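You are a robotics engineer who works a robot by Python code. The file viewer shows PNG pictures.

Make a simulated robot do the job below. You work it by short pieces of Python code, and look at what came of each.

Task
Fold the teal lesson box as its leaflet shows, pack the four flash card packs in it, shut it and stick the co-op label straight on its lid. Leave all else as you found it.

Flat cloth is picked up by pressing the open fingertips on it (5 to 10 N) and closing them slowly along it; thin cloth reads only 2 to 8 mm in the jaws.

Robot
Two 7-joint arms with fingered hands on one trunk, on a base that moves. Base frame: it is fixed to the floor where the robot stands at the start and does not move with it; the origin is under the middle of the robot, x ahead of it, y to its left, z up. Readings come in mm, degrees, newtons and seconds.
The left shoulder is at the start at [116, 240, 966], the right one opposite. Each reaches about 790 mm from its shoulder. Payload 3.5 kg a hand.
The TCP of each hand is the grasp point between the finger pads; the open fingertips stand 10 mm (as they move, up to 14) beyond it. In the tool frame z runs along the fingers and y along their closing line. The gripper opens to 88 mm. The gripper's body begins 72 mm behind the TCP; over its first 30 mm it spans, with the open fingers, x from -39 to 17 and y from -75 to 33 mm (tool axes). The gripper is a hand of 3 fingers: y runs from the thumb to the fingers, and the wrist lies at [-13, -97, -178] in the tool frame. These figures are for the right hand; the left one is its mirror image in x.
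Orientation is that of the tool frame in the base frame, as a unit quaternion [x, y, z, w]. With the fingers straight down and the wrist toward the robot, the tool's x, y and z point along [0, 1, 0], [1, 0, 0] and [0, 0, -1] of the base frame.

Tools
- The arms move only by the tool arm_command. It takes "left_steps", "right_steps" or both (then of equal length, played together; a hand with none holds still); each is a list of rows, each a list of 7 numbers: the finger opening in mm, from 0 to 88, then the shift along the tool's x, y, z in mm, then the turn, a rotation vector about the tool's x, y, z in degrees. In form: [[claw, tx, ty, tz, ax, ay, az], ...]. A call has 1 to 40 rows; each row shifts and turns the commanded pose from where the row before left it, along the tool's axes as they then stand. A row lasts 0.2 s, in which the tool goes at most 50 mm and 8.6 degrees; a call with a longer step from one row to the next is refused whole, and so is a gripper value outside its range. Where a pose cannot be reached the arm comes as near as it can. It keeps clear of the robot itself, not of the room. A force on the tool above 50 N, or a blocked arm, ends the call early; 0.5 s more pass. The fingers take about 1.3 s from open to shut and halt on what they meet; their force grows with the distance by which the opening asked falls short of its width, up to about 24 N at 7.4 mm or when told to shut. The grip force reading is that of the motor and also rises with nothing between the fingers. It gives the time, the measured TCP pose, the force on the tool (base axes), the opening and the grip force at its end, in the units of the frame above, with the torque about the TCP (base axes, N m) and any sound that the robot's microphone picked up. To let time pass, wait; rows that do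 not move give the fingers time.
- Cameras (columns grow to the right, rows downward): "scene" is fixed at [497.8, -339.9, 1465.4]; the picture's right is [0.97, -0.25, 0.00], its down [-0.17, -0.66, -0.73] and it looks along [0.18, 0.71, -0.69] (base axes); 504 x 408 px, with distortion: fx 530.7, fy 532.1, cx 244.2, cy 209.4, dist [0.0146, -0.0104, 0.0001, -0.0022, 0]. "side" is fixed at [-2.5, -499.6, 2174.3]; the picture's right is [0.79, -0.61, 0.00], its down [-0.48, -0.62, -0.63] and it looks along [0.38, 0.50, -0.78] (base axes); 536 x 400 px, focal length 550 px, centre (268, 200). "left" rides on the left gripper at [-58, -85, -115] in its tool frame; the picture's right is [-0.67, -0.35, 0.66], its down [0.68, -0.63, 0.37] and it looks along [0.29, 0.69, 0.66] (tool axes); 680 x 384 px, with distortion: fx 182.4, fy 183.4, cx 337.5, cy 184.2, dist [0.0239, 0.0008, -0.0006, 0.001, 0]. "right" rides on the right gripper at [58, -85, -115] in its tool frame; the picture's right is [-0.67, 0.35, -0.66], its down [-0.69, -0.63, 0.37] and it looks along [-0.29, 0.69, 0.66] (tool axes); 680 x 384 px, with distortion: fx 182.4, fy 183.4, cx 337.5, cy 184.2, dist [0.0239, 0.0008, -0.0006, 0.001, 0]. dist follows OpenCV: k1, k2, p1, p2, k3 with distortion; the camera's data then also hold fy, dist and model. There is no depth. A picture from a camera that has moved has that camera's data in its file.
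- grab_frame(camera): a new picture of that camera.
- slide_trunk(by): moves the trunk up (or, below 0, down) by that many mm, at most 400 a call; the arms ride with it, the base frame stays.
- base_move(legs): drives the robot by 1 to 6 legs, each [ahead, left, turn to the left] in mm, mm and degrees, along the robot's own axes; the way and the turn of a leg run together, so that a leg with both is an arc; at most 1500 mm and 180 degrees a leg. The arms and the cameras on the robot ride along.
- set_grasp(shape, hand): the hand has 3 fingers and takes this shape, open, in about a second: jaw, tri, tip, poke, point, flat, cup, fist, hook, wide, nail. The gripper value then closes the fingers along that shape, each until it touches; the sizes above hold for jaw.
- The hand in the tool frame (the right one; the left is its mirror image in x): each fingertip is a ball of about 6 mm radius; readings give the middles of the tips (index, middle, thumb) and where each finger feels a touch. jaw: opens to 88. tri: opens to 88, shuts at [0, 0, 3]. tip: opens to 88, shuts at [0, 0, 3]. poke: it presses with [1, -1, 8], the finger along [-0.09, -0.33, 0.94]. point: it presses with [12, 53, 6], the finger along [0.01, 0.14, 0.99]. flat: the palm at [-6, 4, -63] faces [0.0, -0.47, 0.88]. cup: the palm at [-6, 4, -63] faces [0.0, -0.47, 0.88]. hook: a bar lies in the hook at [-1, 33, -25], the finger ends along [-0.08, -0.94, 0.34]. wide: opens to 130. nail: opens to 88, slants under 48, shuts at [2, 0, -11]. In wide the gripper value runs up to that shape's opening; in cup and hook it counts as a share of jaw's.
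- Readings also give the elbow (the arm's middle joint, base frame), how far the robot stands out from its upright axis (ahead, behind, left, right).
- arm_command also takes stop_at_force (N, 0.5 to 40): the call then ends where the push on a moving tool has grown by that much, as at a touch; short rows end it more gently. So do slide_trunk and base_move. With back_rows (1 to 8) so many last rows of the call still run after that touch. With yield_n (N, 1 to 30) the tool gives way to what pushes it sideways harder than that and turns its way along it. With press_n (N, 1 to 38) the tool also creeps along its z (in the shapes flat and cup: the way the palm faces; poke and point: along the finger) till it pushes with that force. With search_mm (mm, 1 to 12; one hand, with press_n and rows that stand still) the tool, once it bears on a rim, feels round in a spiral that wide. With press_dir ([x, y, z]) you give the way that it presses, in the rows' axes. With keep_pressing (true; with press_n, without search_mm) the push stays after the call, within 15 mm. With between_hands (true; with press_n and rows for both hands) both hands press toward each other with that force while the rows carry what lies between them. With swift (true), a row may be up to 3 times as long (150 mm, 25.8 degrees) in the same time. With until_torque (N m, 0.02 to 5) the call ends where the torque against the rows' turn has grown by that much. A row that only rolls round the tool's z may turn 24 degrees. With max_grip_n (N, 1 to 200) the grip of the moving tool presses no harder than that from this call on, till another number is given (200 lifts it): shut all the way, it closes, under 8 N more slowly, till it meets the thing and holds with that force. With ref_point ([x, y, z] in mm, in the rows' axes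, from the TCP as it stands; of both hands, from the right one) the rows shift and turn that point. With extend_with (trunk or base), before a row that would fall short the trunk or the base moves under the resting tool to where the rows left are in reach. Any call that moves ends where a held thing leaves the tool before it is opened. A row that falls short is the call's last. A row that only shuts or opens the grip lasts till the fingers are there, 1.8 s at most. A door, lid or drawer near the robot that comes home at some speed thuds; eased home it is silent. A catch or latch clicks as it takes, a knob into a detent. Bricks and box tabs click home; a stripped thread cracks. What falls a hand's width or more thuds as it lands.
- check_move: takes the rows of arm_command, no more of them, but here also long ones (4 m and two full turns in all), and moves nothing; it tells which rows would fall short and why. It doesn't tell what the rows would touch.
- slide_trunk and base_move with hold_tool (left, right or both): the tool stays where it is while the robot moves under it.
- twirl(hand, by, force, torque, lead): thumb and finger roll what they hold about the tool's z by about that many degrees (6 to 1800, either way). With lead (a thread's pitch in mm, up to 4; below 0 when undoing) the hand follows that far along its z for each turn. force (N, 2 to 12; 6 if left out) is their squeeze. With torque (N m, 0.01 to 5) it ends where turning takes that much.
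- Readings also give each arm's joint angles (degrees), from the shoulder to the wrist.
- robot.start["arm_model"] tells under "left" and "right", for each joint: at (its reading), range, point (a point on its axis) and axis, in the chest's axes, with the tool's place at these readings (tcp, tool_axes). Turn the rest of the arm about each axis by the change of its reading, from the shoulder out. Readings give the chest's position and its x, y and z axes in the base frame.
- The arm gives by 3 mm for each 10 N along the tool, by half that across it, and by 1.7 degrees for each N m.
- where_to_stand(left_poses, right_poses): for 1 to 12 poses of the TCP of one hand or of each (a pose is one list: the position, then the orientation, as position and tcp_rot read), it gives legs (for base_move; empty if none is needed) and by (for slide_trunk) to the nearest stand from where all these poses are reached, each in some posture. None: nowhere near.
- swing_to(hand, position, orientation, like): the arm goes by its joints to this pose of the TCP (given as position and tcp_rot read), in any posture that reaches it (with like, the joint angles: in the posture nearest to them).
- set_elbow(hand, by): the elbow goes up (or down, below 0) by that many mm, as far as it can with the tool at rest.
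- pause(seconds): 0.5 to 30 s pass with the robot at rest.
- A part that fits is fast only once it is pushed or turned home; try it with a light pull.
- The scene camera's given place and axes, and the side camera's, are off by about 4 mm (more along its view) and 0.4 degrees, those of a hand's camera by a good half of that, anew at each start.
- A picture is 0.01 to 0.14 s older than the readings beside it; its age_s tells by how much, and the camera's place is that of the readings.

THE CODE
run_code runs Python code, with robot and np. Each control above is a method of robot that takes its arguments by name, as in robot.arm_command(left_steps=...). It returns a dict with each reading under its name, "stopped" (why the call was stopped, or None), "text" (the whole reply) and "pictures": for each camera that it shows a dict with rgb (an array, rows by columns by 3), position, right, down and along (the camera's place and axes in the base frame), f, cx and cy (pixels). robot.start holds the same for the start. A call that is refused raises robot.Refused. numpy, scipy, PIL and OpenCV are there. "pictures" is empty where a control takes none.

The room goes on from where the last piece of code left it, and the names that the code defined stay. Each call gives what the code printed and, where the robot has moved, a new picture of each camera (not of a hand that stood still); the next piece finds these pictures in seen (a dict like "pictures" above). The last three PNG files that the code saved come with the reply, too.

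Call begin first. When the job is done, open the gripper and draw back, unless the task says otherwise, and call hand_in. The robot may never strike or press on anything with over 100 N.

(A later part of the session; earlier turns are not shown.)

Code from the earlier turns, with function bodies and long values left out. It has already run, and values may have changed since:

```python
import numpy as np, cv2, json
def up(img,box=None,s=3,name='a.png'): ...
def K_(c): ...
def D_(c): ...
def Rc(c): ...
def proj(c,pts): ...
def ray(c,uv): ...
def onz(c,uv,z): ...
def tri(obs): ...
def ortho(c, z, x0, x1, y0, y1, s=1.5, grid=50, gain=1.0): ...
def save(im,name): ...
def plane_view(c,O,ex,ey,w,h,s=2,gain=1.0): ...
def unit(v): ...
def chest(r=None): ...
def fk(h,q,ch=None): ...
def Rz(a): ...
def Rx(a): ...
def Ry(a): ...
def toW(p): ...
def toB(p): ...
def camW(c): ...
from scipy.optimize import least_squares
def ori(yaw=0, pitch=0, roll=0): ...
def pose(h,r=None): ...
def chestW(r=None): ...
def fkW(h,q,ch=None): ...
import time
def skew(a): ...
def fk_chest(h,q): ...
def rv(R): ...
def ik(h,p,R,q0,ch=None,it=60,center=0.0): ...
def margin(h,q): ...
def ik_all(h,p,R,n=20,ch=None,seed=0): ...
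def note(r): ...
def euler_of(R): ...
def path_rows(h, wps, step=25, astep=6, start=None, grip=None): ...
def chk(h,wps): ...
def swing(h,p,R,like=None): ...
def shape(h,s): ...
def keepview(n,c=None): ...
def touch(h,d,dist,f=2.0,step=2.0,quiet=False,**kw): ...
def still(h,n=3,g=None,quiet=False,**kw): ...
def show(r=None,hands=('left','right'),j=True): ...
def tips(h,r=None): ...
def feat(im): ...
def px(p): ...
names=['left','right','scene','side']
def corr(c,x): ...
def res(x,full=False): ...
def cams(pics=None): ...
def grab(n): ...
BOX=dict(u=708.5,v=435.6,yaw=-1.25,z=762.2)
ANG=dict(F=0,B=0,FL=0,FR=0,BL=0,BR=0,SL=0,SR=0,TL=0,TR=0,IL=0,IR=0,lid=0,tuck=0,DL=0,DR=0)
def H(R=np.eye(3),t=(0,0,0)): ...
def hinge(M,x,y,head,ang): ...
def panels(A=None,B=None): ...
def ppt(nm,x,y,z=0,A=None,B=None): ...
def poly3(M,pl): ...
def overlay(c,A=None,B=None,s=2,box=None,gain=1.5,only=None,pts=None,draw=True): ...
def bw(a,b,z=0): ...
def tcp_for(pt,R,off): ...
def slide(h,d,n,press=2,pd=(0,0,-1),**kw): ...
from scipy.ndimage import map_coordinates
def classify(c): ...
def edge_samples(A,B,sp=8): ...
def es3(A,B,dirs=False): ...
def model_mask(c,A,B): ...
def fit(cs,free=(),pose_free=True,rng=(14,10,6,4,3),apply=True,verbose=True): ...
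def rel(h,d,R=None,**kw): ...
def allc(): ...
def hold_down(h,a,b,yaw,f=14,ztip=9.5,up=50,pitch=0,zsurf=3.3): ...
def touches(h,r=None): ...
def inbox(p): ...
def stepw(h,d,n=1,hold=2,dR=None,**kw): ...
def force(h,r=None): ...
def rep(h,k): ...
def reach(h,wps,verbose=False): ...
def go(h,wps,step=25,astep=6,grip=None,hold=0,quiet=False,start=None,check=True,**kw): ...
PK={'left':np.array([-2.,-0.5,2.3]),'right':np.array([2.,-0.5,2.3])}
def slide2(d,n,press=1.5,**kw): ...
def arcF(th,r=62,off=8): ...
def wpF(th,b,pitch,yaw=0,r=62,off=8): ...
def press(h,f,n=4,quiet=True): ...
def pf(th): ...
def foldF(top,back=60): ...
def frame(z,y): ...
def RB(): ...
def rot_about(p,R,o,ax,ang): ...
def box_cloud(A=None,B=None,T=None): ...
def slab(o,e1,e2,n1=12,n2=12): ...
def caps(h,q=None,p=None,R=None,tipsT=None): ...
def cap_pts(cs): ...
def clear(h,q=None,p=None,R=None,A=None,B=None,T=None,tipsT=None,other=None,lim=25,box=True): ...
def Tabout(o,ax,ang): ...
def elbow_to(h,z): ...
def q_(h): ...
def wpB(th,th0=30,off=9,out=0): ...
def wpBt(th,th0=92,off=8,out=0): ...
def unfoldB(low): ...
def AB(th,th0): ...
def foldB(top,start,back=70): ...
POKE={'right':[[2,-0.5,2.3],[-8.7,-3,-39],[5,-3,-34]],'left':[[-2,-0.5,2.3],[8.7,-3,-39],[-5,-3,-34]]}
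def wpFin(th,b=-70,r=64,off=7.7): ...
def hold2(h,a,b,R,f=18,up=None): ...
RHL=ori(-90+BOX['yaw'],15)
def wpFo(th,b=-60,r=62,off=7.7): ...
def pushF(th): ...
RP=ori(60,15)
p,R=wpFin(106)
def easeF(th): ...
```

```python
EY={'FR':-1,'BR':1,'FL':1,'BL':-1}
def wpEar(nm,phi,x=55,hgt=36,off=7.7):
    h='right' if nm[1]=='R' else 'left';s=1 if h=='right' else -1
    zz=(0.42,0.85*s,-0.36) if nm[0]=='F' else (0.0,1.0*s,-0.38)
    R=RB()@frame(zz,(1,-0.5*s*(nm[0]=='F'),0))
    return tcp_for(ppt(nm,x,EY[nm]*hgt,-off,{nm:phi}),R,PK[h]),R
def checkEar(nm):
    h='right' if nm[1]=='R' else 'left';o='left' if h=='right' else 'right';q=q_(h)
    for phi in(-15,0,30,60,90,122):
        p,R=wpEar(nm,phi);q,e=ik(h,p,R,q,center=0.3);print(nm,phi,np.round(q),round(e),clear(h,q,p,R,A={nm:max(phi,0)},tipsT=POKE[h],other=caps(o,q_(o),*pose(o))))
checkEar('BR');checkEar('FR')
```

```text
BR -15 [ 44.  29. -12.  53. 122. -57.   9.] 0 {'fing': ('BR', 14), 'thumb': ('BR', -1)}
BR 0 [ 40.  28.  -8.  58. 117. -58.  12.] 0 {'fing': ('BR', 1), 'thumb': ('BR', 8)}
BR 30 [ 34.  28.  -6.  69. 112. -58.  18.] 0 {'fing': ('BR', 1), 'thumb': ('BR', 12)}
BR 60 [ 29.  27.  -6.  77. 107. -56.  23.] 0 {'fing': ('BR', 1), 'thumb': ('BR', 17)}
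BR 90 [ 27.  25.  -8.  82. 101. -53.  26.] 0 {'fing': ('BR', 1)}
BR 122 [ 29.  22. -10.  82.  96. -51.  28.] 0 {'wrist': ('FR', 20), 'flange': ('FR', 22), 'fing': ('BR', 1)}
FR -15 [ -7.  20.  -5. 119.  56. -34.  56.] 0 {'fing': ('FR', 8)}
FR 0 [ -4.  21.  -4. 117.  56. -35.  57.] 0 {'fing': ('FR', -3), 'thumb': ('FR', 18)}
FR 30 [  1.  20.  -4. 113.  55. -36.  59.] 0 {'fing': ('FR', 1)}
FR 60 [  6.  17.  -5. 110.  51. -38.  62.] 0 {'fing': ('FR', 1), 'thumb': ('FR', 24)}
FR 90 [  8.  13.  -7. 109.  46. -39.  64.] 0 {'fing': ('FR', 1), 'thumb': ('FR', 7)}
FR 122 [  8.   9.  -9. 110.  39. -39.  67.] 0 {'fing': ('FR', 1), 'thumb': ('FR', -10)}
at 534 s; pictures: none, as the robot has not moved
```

```python
def wpEar(nm,phi,x=55,hgt=36,off=7.7):
    h='right' if nm[1]=='R' else 'left';s=1 if h=='right' else -1
    g=np.radians(np.interp(phi,[0,40,110],[32,25,-5]) if nm[0]=='F' else np.interp(phi,[0,60],[-6,0]))
    R=RB()@frame((np.sin(g),np.cos(g)*s,-0.38),(np.cos(g),-np.sin(g)*s,0))
    return tcp_for(ppt(nm,x,EY[nm]*hgt,-off,{nm:phi}),R,PK[h]),R
checkEar('FR')
def foldEar(nm,top,start=0,backto=None):
    h='right' if nm[1]=='R' else 'left'
    go(h,[wpEar(nm,t) for t in list(np.arange(start,top,15))+[top]],step=7,hold=3,quiet=True);print(force(h),touches(h))
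    ANG[nm]=top
    go(h,[wpEar(nm,t) for t in np.linspace(top-12,backto or top-50,4)],step=8,hold=2,quiet=True);print(touches(h))
    ANG[nm]=top-28;cs=allc();fit(cs,[nm,'F','B'],rng=(20,14,10,6,4,3));return cs
rel('right',(0,-20,60),quiet=True)
p,R=wpEar('BR',-18);vb=RB()@np.array([0,1.,0])
go('right',[(bw(0,-260,130),R),(p-vb*50+[0,0,25],R),(p,R)],step=20,quiet=True);show(hands=('right',))
cs=foldEar('BR',118)
save(overlay(cs[1],s=2),'a.png');save(overlay(cs[2],s=3,box=(20,0,340,300)),'b.png')
```

```text
FR -15 [ -9.  11.  -3. 121.  48. -36.  58.] 0 {'fing': ('FR', 10)}
FR 0 [ -6.  13.  -2. 119.  47. -36.  60.] 0 {'fing': ('FR', -2), 'thumb': ('FR', 19)}
FR 30 [  1.  20.  -4. 113.  54. -36.  60.] 0 {'fing': ('FR', 1)}
FR 60 [ 10.  31. -12. 105.  70. -32.  52.] 0 {'fing': ('FR', 1)}
FR 90 [ 21.  38. -21.  96.  97. -33.  32.] 0 {'fing': ('FR', 1), 'thumb': ('FR', 22)}
FR 122 [ 25.  35. -22.  92. 106. -42.  26.] 0 {'fing': ('FR', 1), 'thumb': ('FR', 8)}
R [694.8 274.6 796.9] ypr [ 7.  -0.2 69.1] F [ 0.5 -0.   0.1] w 0.0 g 0.1 q [ 50  30 -17  43 133 -64   3]
[-0.1 -0.7  0.4] [array([622.9, 347.5, 798.5]), None, None]
[None, None, None]
fit {'u': (590.7, 0.3), 'v': (433.8, 0.3), 'yaw': (1.1, 0.0), 'BR': (49.5, 0.6), 'F': (84.2, 0.2), 'B': (84.6, 0.1)} n [70, 123, 148, 151] med 0.39
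at 549 s; pictures: scene, right, side, a.png, b.png
```

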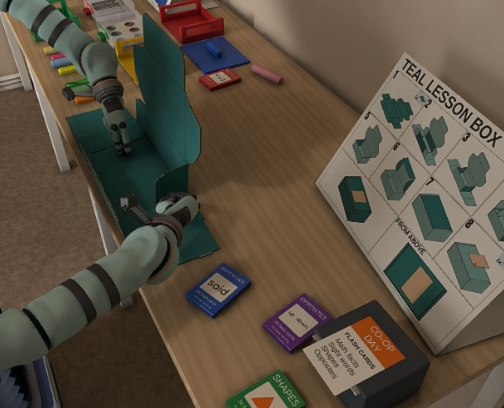

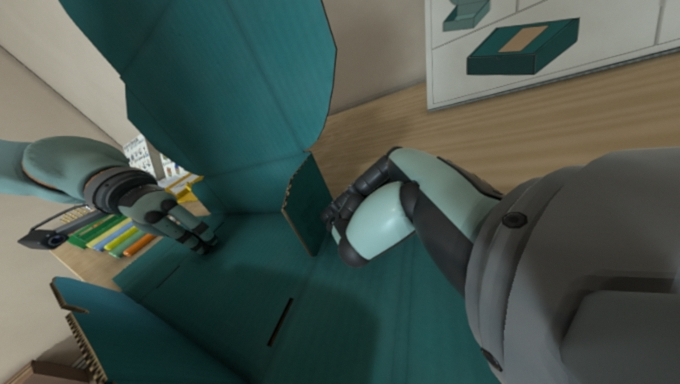

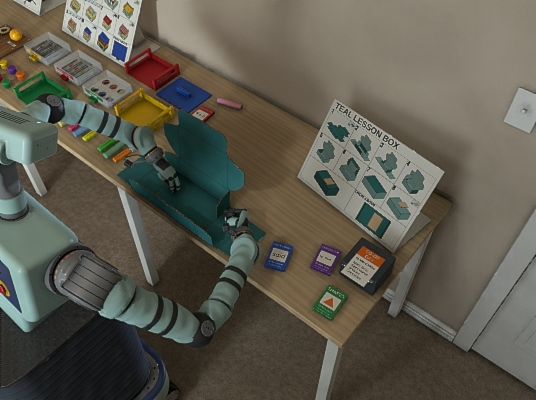

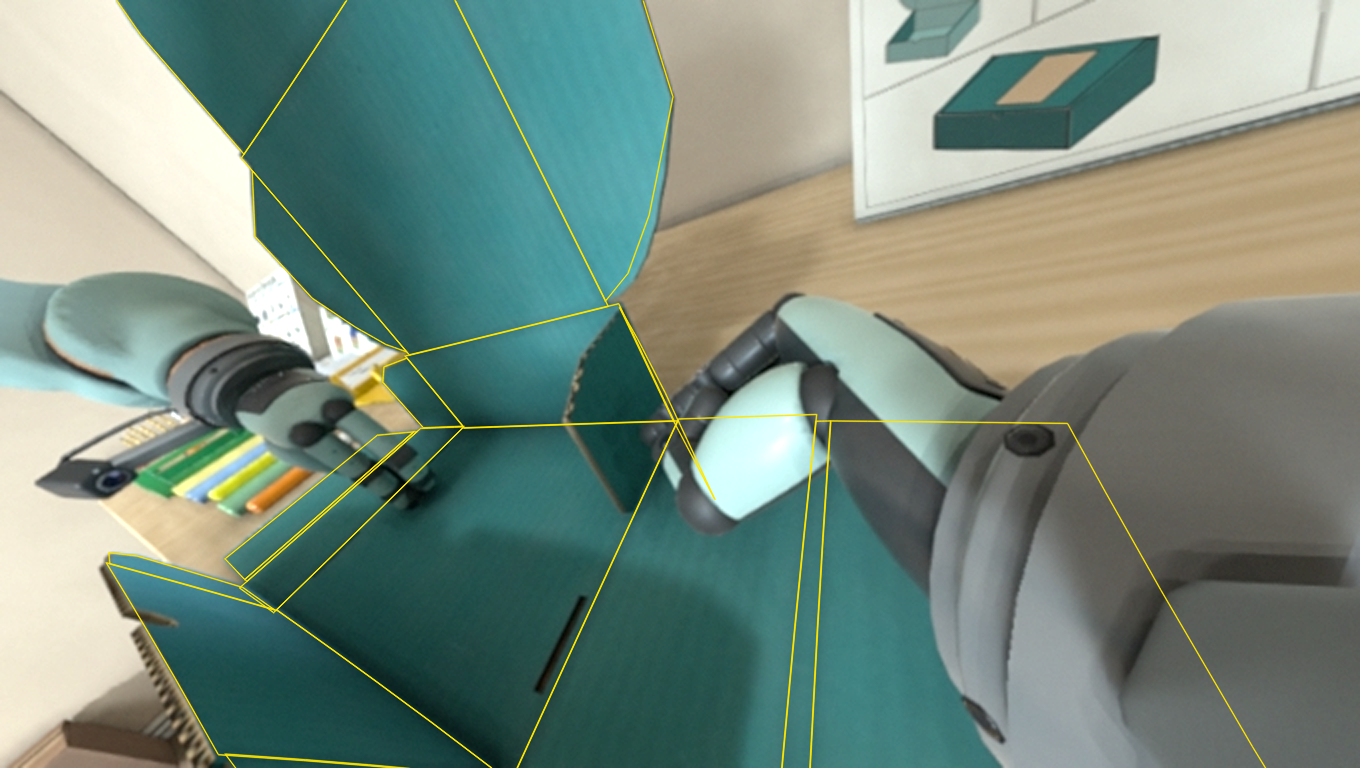

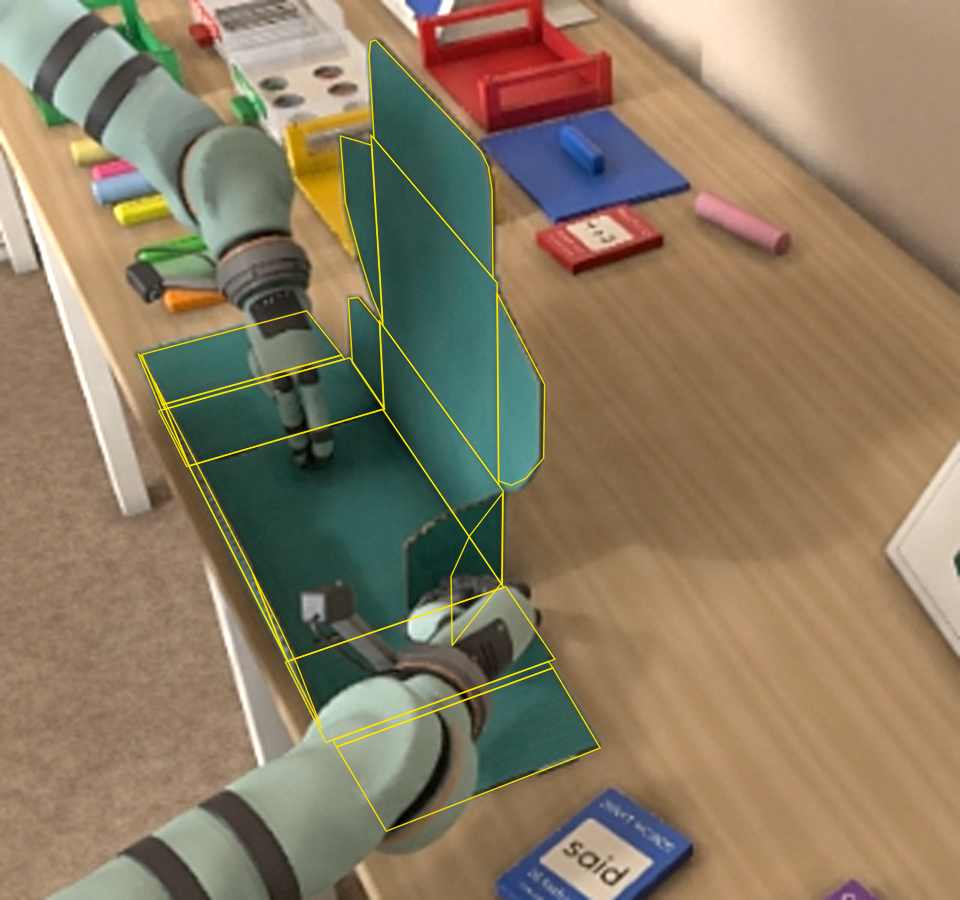

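```python
def angle_from(c,picks,keys,s=2,box=(0,0),apply=True):
    # picks: list of (pixel in overlay, panel, x, y)
    def f(x):
        A=dict(zip(keys,x));return np.concatenate([proj(c,ppt(nm,a,b,0,A))[0]-((np.array(uv)+.5)/s-.5+box[:2]) for uv,nm,a,b in picks])
    o=least_squares(f,[ANG[k] for k in keys]);print(dict(zip(keys,o.x.round(1).tolist())),'res',o.fun.round(1))
    if apply: ANG.update(dict(zip(keys,o.x)))
ANG['BR']=90
angle_from(cs[1],[((627,513),'BR',70.5,2),((566,420),'BR',70.5,58)],['BR'])
p,R=pose('right');p2,R2=wpEar('FR',-20)
go('right',[(p-vb*80+[0,0,15],R),(bw(-105,-215,55),R2),(p2,R2)],step=15,quiet=True);show(hands=('right',))
def foldEar(nm,top,start=0,backto=None):
    h='right' if nm[1]=='R' else 'left'
    go(h,[wpEar(nm,t) for t in list(np.arange(start,top,15))+[top]],step=7,hold=3,quiet=True);print(force(h),[None if x is None else inbox(x) for x in touches(h)])
    go(h,[wpEar(nm,t) for t in np.linspace(top-12,backto or top-50,4)],step=8,hold=2,quiet=True);print(touches(h))
    ANG[nm]=top-25;cs=allc();fit(cs,['F','B'],rng=(6,4,3));return cs
cs=foldEar('FR',117)
save(overlay(cs[1],s=2),'a.png');save(overlay(cs[0],s=2),'c.png');save(overlay(cs[2],s=4,box=(40,60,280,300)),'b.png')
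```

```text
{'BR': 82.2} res [ 0.6  4.8 -0.2  2.6]
R [488.5 269.2 795.1] ypr [-31.1  -0.3  69. ] F [-0.6 -0.2  0.6] w 0.0 g 0.1 q [ -9  19  -7 122  38 -31  71]
[ 0.8 -0.7  0.1] [array([-27.5, -88.4,  41.9]), None, None]
[None, None, None]
fit {'u': (591.2, 0.2), 'v': (432.5, 0.3), 'yaw': (1.1, 0.1), 'F': (88.9, 0.4), 'B': (84.5, 0.1)} n [43, 108, 152, 155] med 0.51
at 562 s; pictures: scene, right, side, a.png, c.png, b.png
```

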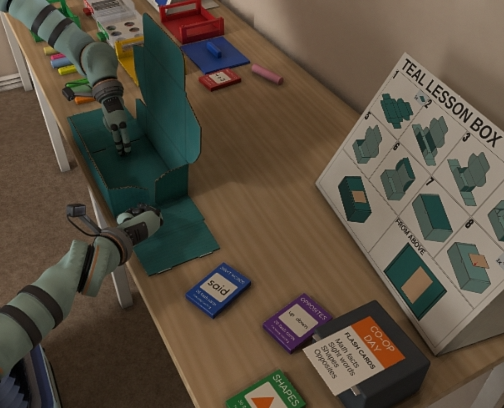

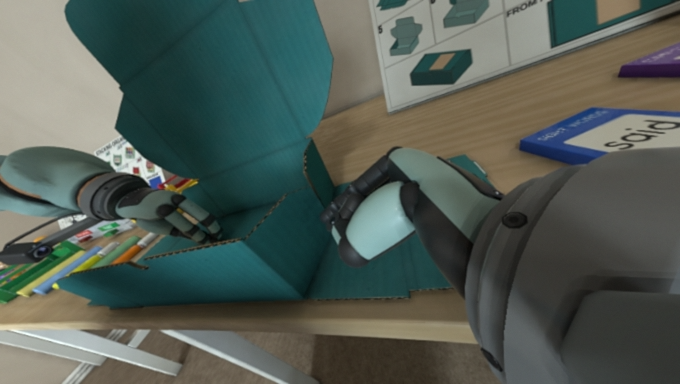

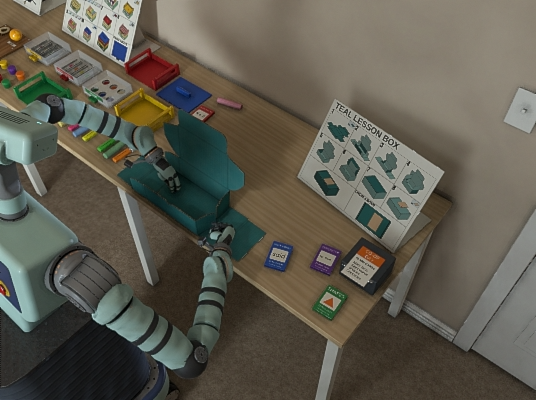

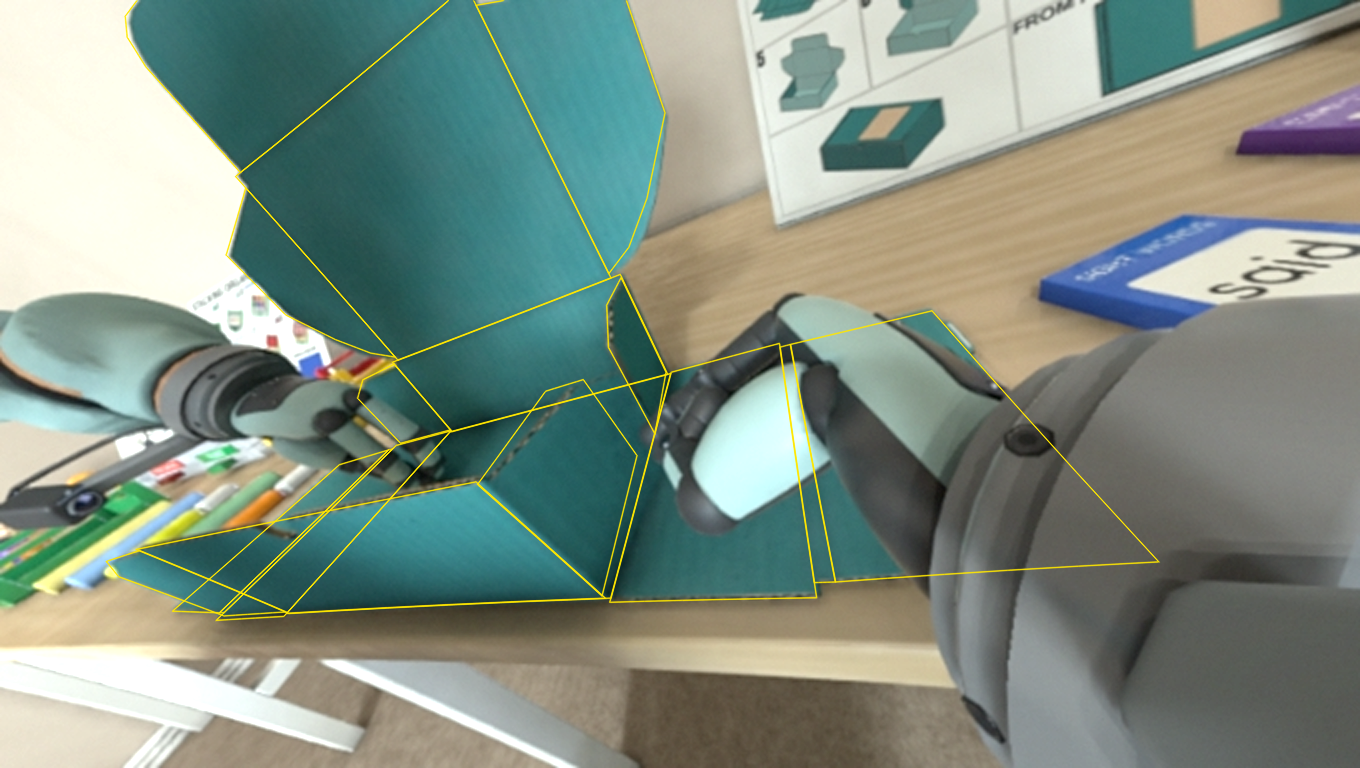

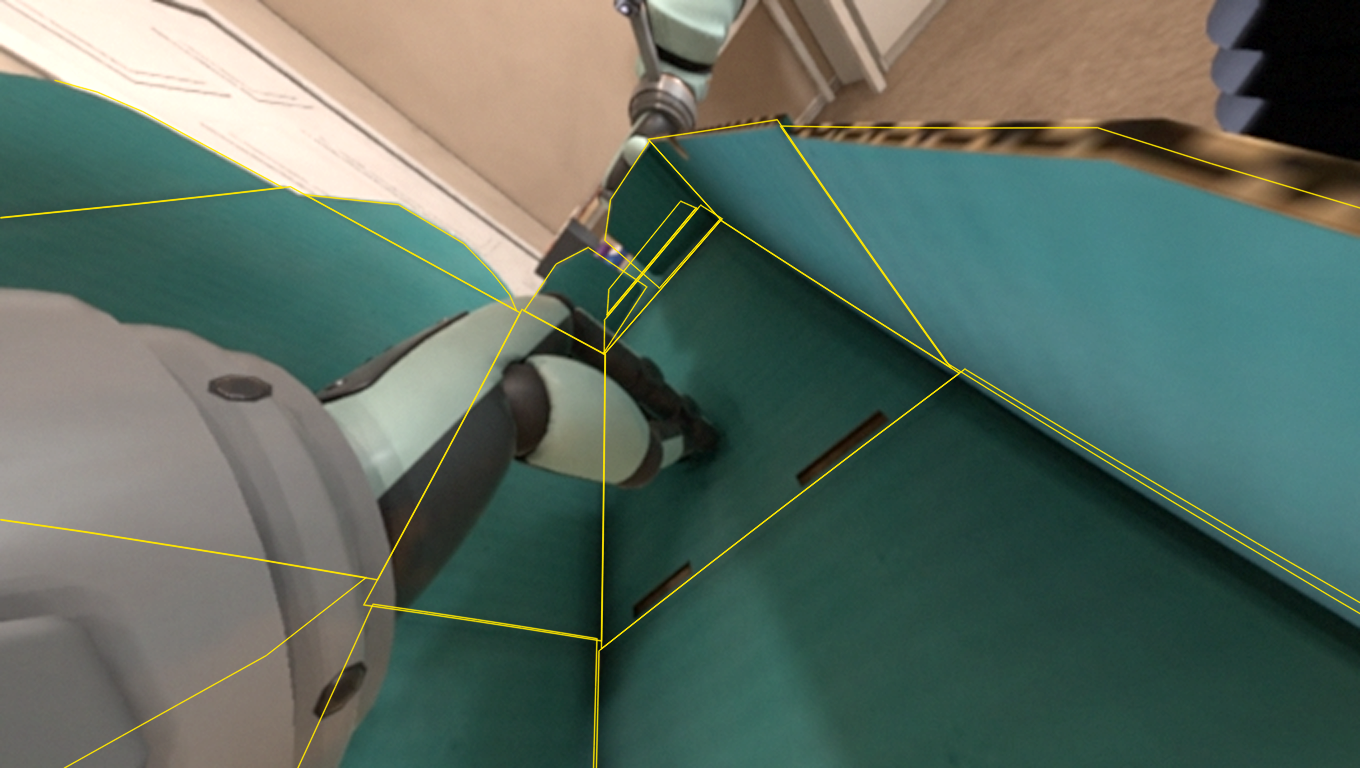

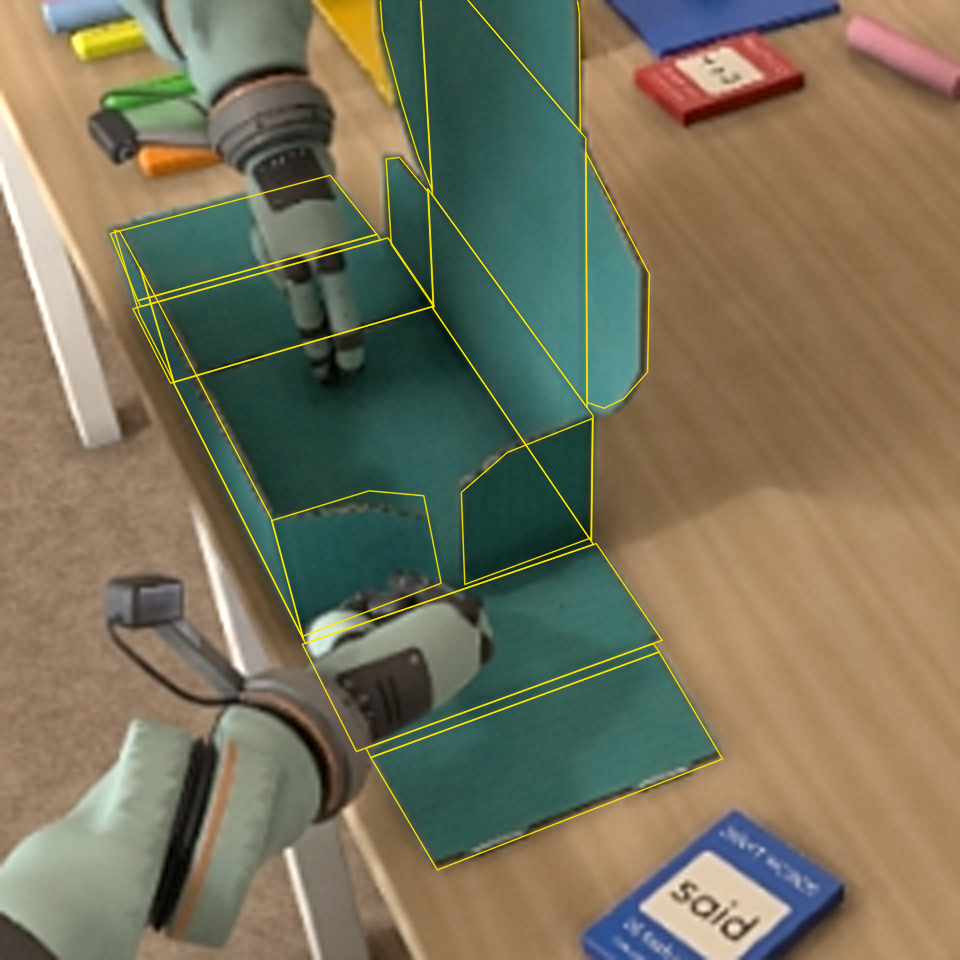

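```python
angle_from(cs[2],[((426,517),'FR',70.5,-58),((372,506),'FR',46,-72)],['FR'],4,(40,60))
angle_from(cs[2],[((461,484),'BR',70.5,58)],['BR'],4,(40,60))
cs=foldEar('FR',126,75,70)
p,R=pose('right');p2,R2=wpEar('BR',65)
go('right',[(p-vb*25,R),(p2-vb*25,R2),(p2,R2)],step=15,quiet=True)
cs=foldEar('BR',126,75,70)
p,R=pose('right');go('right',[(p-vb*50+[0,0,20],R),(bw(-30,-200,150),ori(80,20))],step=20,quiet=True)
ANG.update(FR=90,BR=90)
cs=allc();fit(cs,['F','B'],rng=(6,4,3))
save(overlay(cs[1],s=2),'a.png');save(overlay(cs[0],s=2),'c.png');save(overlay(cs[2],s=4,box=(40,60,280,300)),'b.png')
```

```text
{'FR': 78.9} res [ 1.7 -0.2  0.7 -0.5]
{'BR': 85.5} res [-1.   0.8]
[ 0.1 -1.3  0. ] [array([-30.2, -81.1,  38.7]), None, None]
[None, None, None]
fit {'u': (591.4, 0.2), 'v': (432.5, 0.3), 'yaw': (1.1, 0.1), 'F': (88.9, 0.2), 'B': (84.6, 0.1)} n [51, 116, 147, 151] med 0.48
[-0.3 -0.9  0.3] [array([ 33.7, -78.8,  41.6]), None, None]
[None, None, None]
fit {'u': (591.4, 0.3), 'v': (433.8, 0.5), 'yaw': (0.9, 0.1), 'F': (89.3, 0.2), 'B': (82.7, 0.1)} n [57, 107, 130, 143] med 0.46
fit {'u': (589.2, 0.3), 'v': (433.8, 0.3), 'yaw': (1.3, 0.1), 'F': (91.1, 0.3), 'B': (82.4, 0.1)} n [61, 171, 134, 113] med 0.57
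at 578 s; pictures: scene, right, side, a.png, c.png, b.png
```

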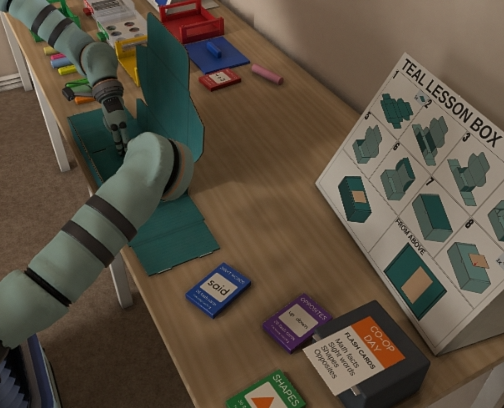

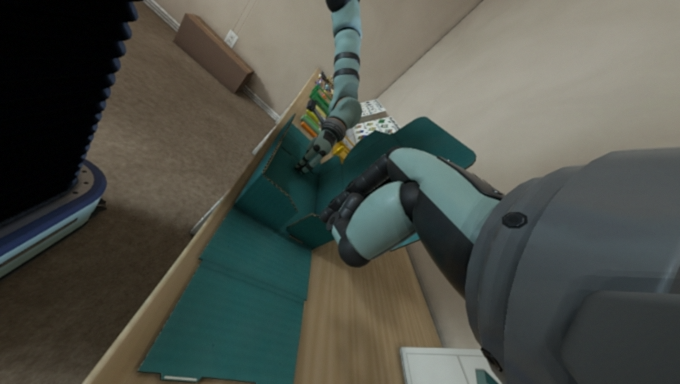

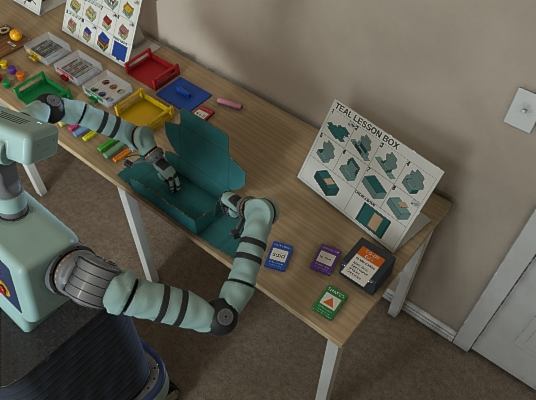

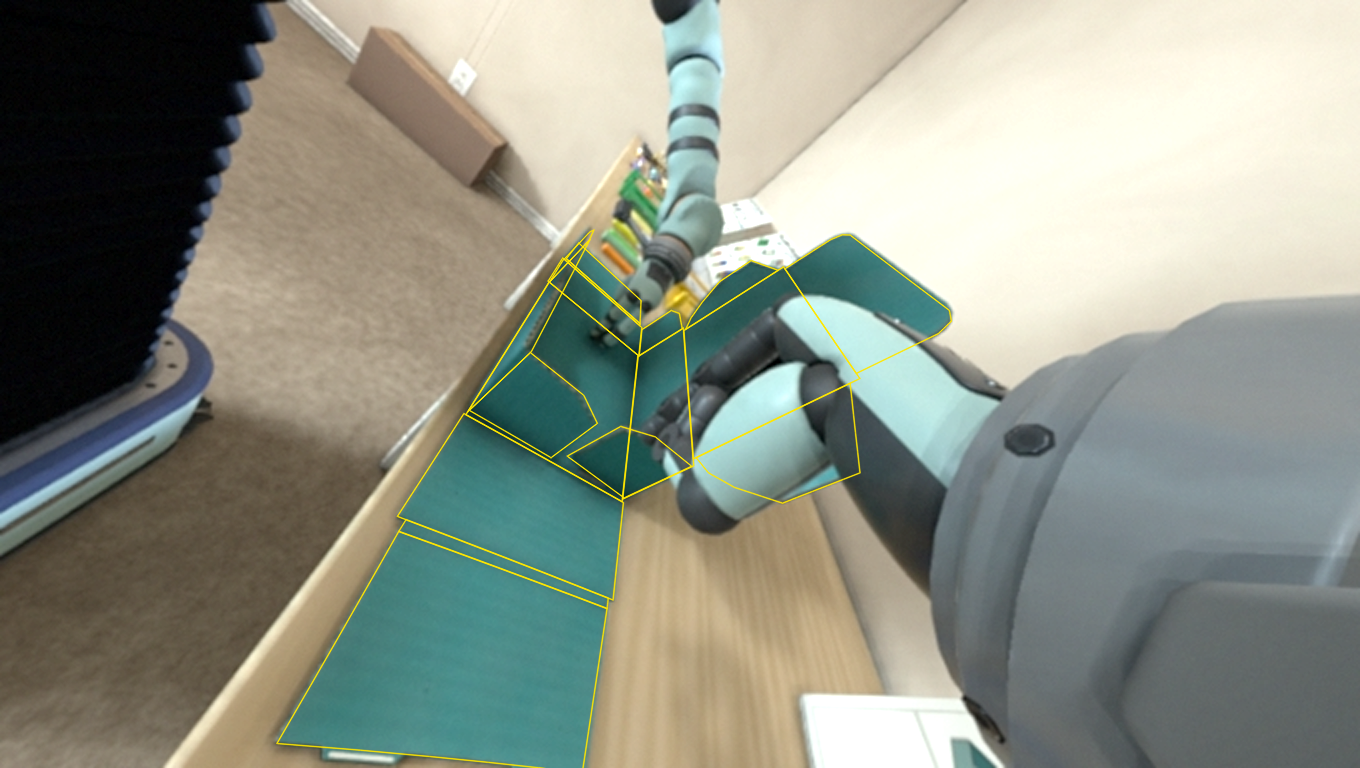

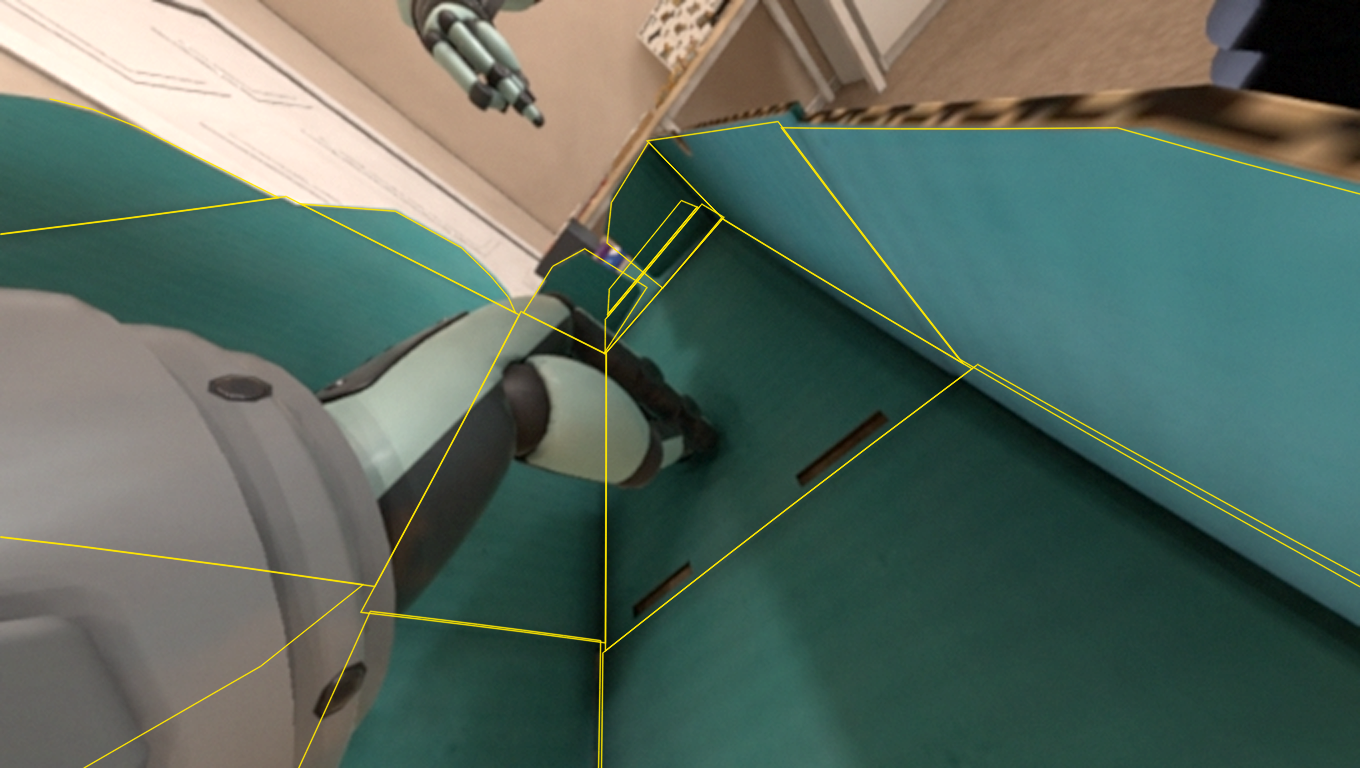

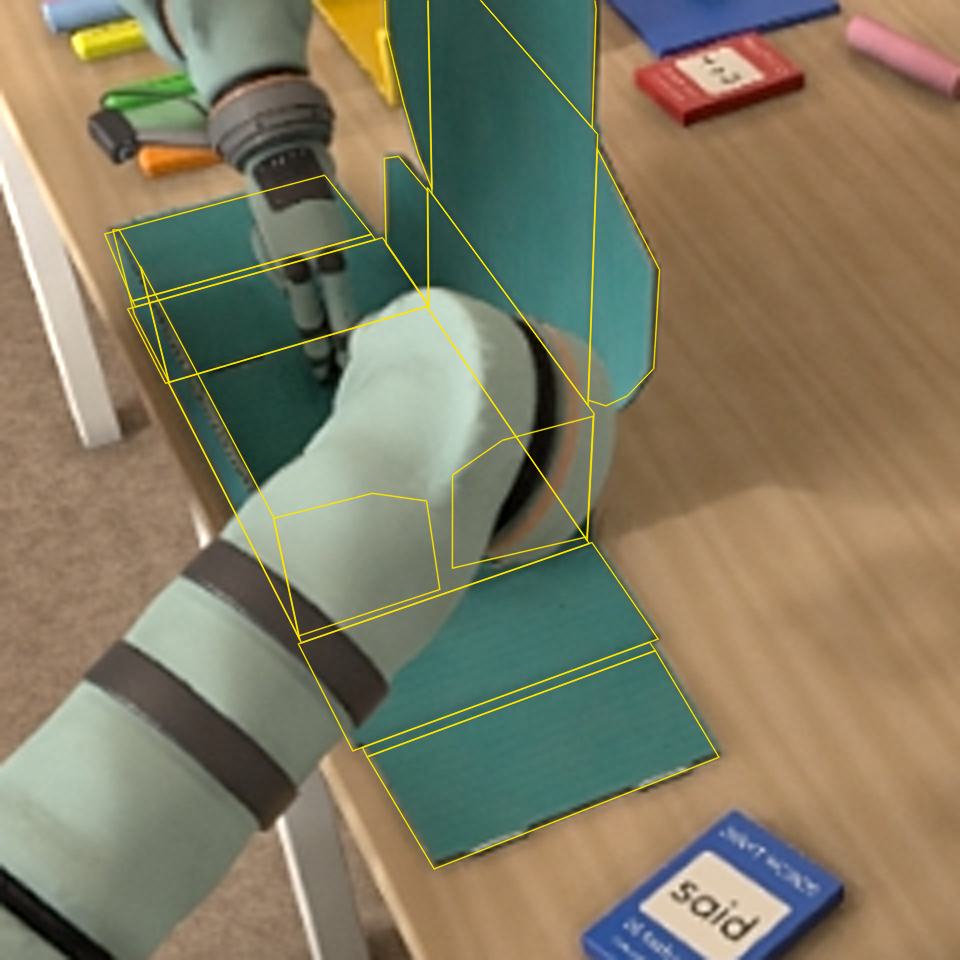

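```python
DUST=[(0,3),(10,5.5),(27,15),(45,33),(67,64),(67,114),(0,136)]
_panels0=panels
def panels(A=None,B=None):
    o=_panels0(A,B)
    for nm,s in[('DL',1),('DR',-1)]: o[nm]=(o[nm][0],[(x,-s*y) for x,y in DUST])
    return o
def build_es():
    out=[]
    def add(nm,a,b,cen,flip=False,sp=7):
        a=np.array(a,float);b=np.array(b,float);L=np.linalg.norm(b-a)
        if L<10: return
        d=(b-a)/L;n=np.array([-d[1],d[0]])
        if (n@((a+b)/2-cen)<0)!=flip: n=-n
        m=int(L/sp)
        for t in (np.arange(m)+.5)/m:
            p=a+(b-a)*t
            if nm=='F' and abs(p[1])<14 and p[0]>70: continue
            if nm[0]=='I' and p[0]>74 and 20<abs(p[1])<58: continue
            out.append((nm,p,d,n))
    for nm,(M,pl) in panels().items():
        pl=np.array(pl,float);cen=pl.mean(0)
        if nm=='base':
            for sa in(-1,1):
                for sb in(-1,1):
                    c=np.array([38.8*sa,109.2*sb])
                    for e in(-2.2,2.2): add(nm,c+[-13,e],c+[13,e],c,True)
            continue
        for a,b in zip(pl,np.roll(pl,-1,0)):
            if a[0]==0 and b[0]==0: continue
            far=a[0]==b[0]
            if nm in('B','lid') or nm[0]=='T': continue
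            if nm=='F' and not far: continue
            if nm[0]=='S' and far: continue
            add(nm,a,b,cen)
    # folded creases count as outline edges
    for nm,a,b in[('F',(0,-110),(0,110)),('B',(0,-110),(0,110)),('SL',(0,-72),(0,72)),('SR',(0,-72),(0,72)),('SL',(78,-70),(78,70)),('SR',(78,-70),(78,70)),('F',(2,112),(74,112)),('F',(2,-112),(74,-112)),('B',(2,112),(74,112)),('B',(2,-112),(74,-112)),('B',(77,-105),(77,105)),('lid',(143,-99),(143,99)),('lid',(3,105),(140,105)),('lid',(3,-105),(140,-105))]:
        k=len(out);add(nm,a,b,np.array(panels()[nm][1]).mean(0));out[k:]=[o+(True,) for o in out[k:]]
    return out
ES=build_es();ESn=np.array([e[0] for e in ES]);ESp=np.array([[*e[1],0,1] for e in ES]);ESd=np.array([[*e[2],0,0] for e in ES]);ESo=np.array([[*e[3],0,0] for e in ES]);ESc=np.array([len(e)>4 for e in ES])
_M={nm:ESn==nm for nm in set(ESn)}
def es3(A,B,full=False):
    Pn=panels(A,B);Pp=np.zeros((len(ES),3));N=Pp.copy();Dd=Pp.copy();O=Pp.copy()
    for nm,m in _M.items():
        M=Pn[nm][0];Pp[m]=(ESp[m]@M.T)[:,:3];N[m]=M[:3,2]
        if full: Dd[m]=(ESd[m]@M.T)[:,:3];O[m]=(ESo[m]@M.T)[:,:3]
    return (Pp,N,Dd,O) if full else (Pp,N)
def hidden(c,Pp,A,B,robot_caps):
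    C=c['position'];V=Pp-C;L=np.linalg.norm(V,axis=1);hid=np.zeros(len(Pp),bool)
    for nm,(M,pl) in panels(A,B).items():
        Mi=np.linalg.inv(M);o=Mi[:3,:3]@C+Mi[:3,3];v=V@Mi[:3,:3].T
        t=-o[2]/np.where(np.abs(v[:,2])<1e-9,1e-9,v[:,2]);xy=o[:2]+t[:,None]*v[:,:2];cand=(t>0)&((1-t)*L>5)&(ESn!=nm)
        pl=np.array(pl,np.float32)
        for i in np.where(cand&(xy>pl.min(0)-2).all(1)&(xy<pl.max(0)+2).all(1))[0]:
            if cv2.pointPolygonTest(pl,(float(xy[i,0]),float(xy[i,1])),True)>-2: hid[i]=True
    Q,rq=robot_caps;keep=np.linalg.norm(Q-C,axis=1)>rq+15;Q=Q[keep]-C;rq=rq[keep]
    U=V/L[:,None];s=np.clip(U@Q.T,0,L[:,None]);d2=(Q**2).sum(1)[None]-2*s*(U@Q.T)+s**2
    return hid|(d2<(rq[None]+4)**2).any(1)
def fit(cs,free=(),pose_free=True,rng=(10,6,4,3),apply=True,verbose=True):
    A=dict(ANG);B=dict(BOX);keys=(['u','v','yaw'] if pose_free else [])+list(free)
    cl=[classify(c) for c in cs]
    Q,rq,_=cap_pts(sum([[k for k in caps(h,q_(h),*pose(h)) if k[0]!='cam'] for h in('left','right')],[]));rc=(Q[::2],rq[::2])
    def un(x):
        A2=dict(A);B2=dict(B)
        for k,v in zip(keys,x): (B2 if k in B else A2)[k]=v
        return A2,B2
    x=np.array([B[k] if k in B else A[k] for k in keys],float);xi=x.copy()
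    for R_ in rng:
        A2,B2=un(x);P0,N,Dd,O=es3(A2,B2,True);ob=[]
        for c,(t,red) in zip(cs,cl):
            h,w=t.shape;V=c['position']-P0;cosv=(V*N).sum(1)/np.linalg.norm(V,axis=1);sg=np.sign(cosv)*1.6;Pp=P0+N*sg[:,None]
            uv=proj(c,Pp);d=proj(c,Pp+Dd)-uv;d/=np.linalg.norm(d,axis=1,keepdims=True)+1e-9;n=np.c_[-d[:,1],d[:,0]]
            oo=((proj(c,Pp+O*20)-uv)*n).sum(1);n*=np.sign(oo)[:,None]
            q=(Pp-c['position'])@Rc(c).T
            ok=np.isfinite(uv).all(1)&(uv[:,0]>4)&(uv[:,0]<w-5)&(uv[:,1]>4)&(uv[:,1]<h-5)&(q[:,2]>0.4*np.linalg.norm(q,axis=1))&(np.abs(oo)>1.5)
            ok&=~hidden(c,Pp,A2,B2,rc)
            if ESc.any():
                mm=model_mask(c,A2,B2);e=np.nan_to_num(uv+4*n).round().astype(int);ok&=~ESc|(mm[e[:,1].clip(0,h-1),e[:,0].clip(0,w-1)]==0)
            idx=[];tg=[];ns=[]
            for i in np.where(ok)[0]:
                Rr=R_*max(1,c['f']/q[i,2]/1.2);ss=np.arange(-Rr-3,Rr+3.1,.5);pp=uv[i]+ss[:,None]*n[i]
                tt=map_coordinates(t,[pp[:,1],pp[:,0]],order=1,mode='nearest');g=tt[:-2]-tt[2:]
                cand=[k+1 for k in range(4,len(g)-5) if g[k]>0.045 and g[k]>=g[k-1] and g[k]>g[k+1] and tt[k-4]>.24 and tt[k+1:k+7].min()<min(tt[k-4]-.13,.2)]
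                if not cand: continue
                k=min(cand,key=lambda k:abs(ss[k]));mid=(tt[k-5]+tt[k:k+6].min())/2
                j=next((j for j in range(k-5,k+5) if tt[j]>=mid>tt[j+1]),None)
                if j is None: continue
                idx.append(i);tg.append(uv[i]+(ss[j]+.5*(tt[j]-mid)/(tt[j]-tt[j+1]))*n[i]);ns.append(n[i]/max(1,c['f']/q[i,2]))
            if idx: ob.append((c,np.array(idx),np.array(tg),np.array(ns),sg[idx]))
        def f(x):
            Pq,Nq=es3(*un(x));return np.concatenate([np.nan_to_num(((proj(c,Pq[i]+Nq[i]*sg[:,None])-tg)*ns).sum(1)) for c,i,tg,ns,sg in ob]+[(x-xi)*.03])
        s=least_squares(f,x,loss='cauchy',f_scale=max(.8,R_/4),max_nfev=12);x=s.x
    A2,B2=un(x);J=s.jac;sd=np.sqrt(np.diag(np.linalg.pinv(J.T@J)))
    if verbose: print('fit',' '.join('%s %.1f(%.1f)'%(k,v,e) for k,v,e in zip(keys,x,sd)),'n',[len(o[1]) for o in ob],'med',round(float(np.median(np.abs(s.fun))),2))
    if apply: ANG.update(A2);BOX.update(B2)
    return A2,B2
ANG['F']=86;t=time.time();fit(cs,['F','B','lid','FR','BR','FL','BL']);print(time.time()-t)
for c,n in zip(cs,names): print(n,end=' ');fit([c],['F','B','FR','BR'],apply=False,rng=(4,3))
```

```text
fit u 590.6(0.2) v 435.2(0.3) yaw 0.9(0.1) F 87.4(0.3) B 81.2(0.4) lid 2.2(0.6) FR 77.9(1.5) BR 86.5(1.2) FL 0.5(0.8) BL -0.8(0.7) n [103, 169, 157, 229] med 0.41
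1.5591750144958496
left fit u 588.1(0.9) v 435.6(0.4) yaw 1.4(0.2) F 90.4(0.7) B 80.7(0.2) FR 76.8(3.2) BR 97.7(2.1) n [99] med 0.34
right fit u 590.1(0.4) v 433.0(0.6) yaw 1.0(0.1) F 86.8(0.4) B 81.4(0.2) FR 80.6(2.2) BR 87.7(1.1) n [167] med 0.32
scene fit u 590.9(0.4) v 434.7(0.7) yaw 0.9(0.1) F 87.4(33.3) B 81.3(0.1) FR 77.9(33.3) BR 86.5(33.3) n [156] med 0.29
side fit u 591.3(0.5) v 433.8(0.9) yaw 1.0(0.2) F 84.5(0.7) B 81.6(0.2) FR 76.6(3.8) BR 86.5(2.3) n [230] med 0.23
at 578 s; pictures: none, as the robot has not moved
```

```python
go('right',[(bw(30,-150,130),ori(60,-5))],step=20,quiet=True);print(clear('right',q_('right'),*pose('right')))
cs=allc();fit(cs,['F','B','lid','FR','BR'])
save(overlay(cs[1],s=3,box=(60,40,460,380),draw=False),'a.png');save(overlay(cs[1],s=3,box=(60,40,460,380)),'b.png')
```

```text
{}
fit u 591.6(0.2) v 435.2(0.3) yaw 1.1(0.1) F 87.7(0.3) B 81.3(0.4) lid 2.3(0.6) FR 82.1(0.7) BR 86.9(0.5) n [100, 177, 155, 200] med 0.47
at 580 s; pictures: scene, right, side, a.png, b.png
```

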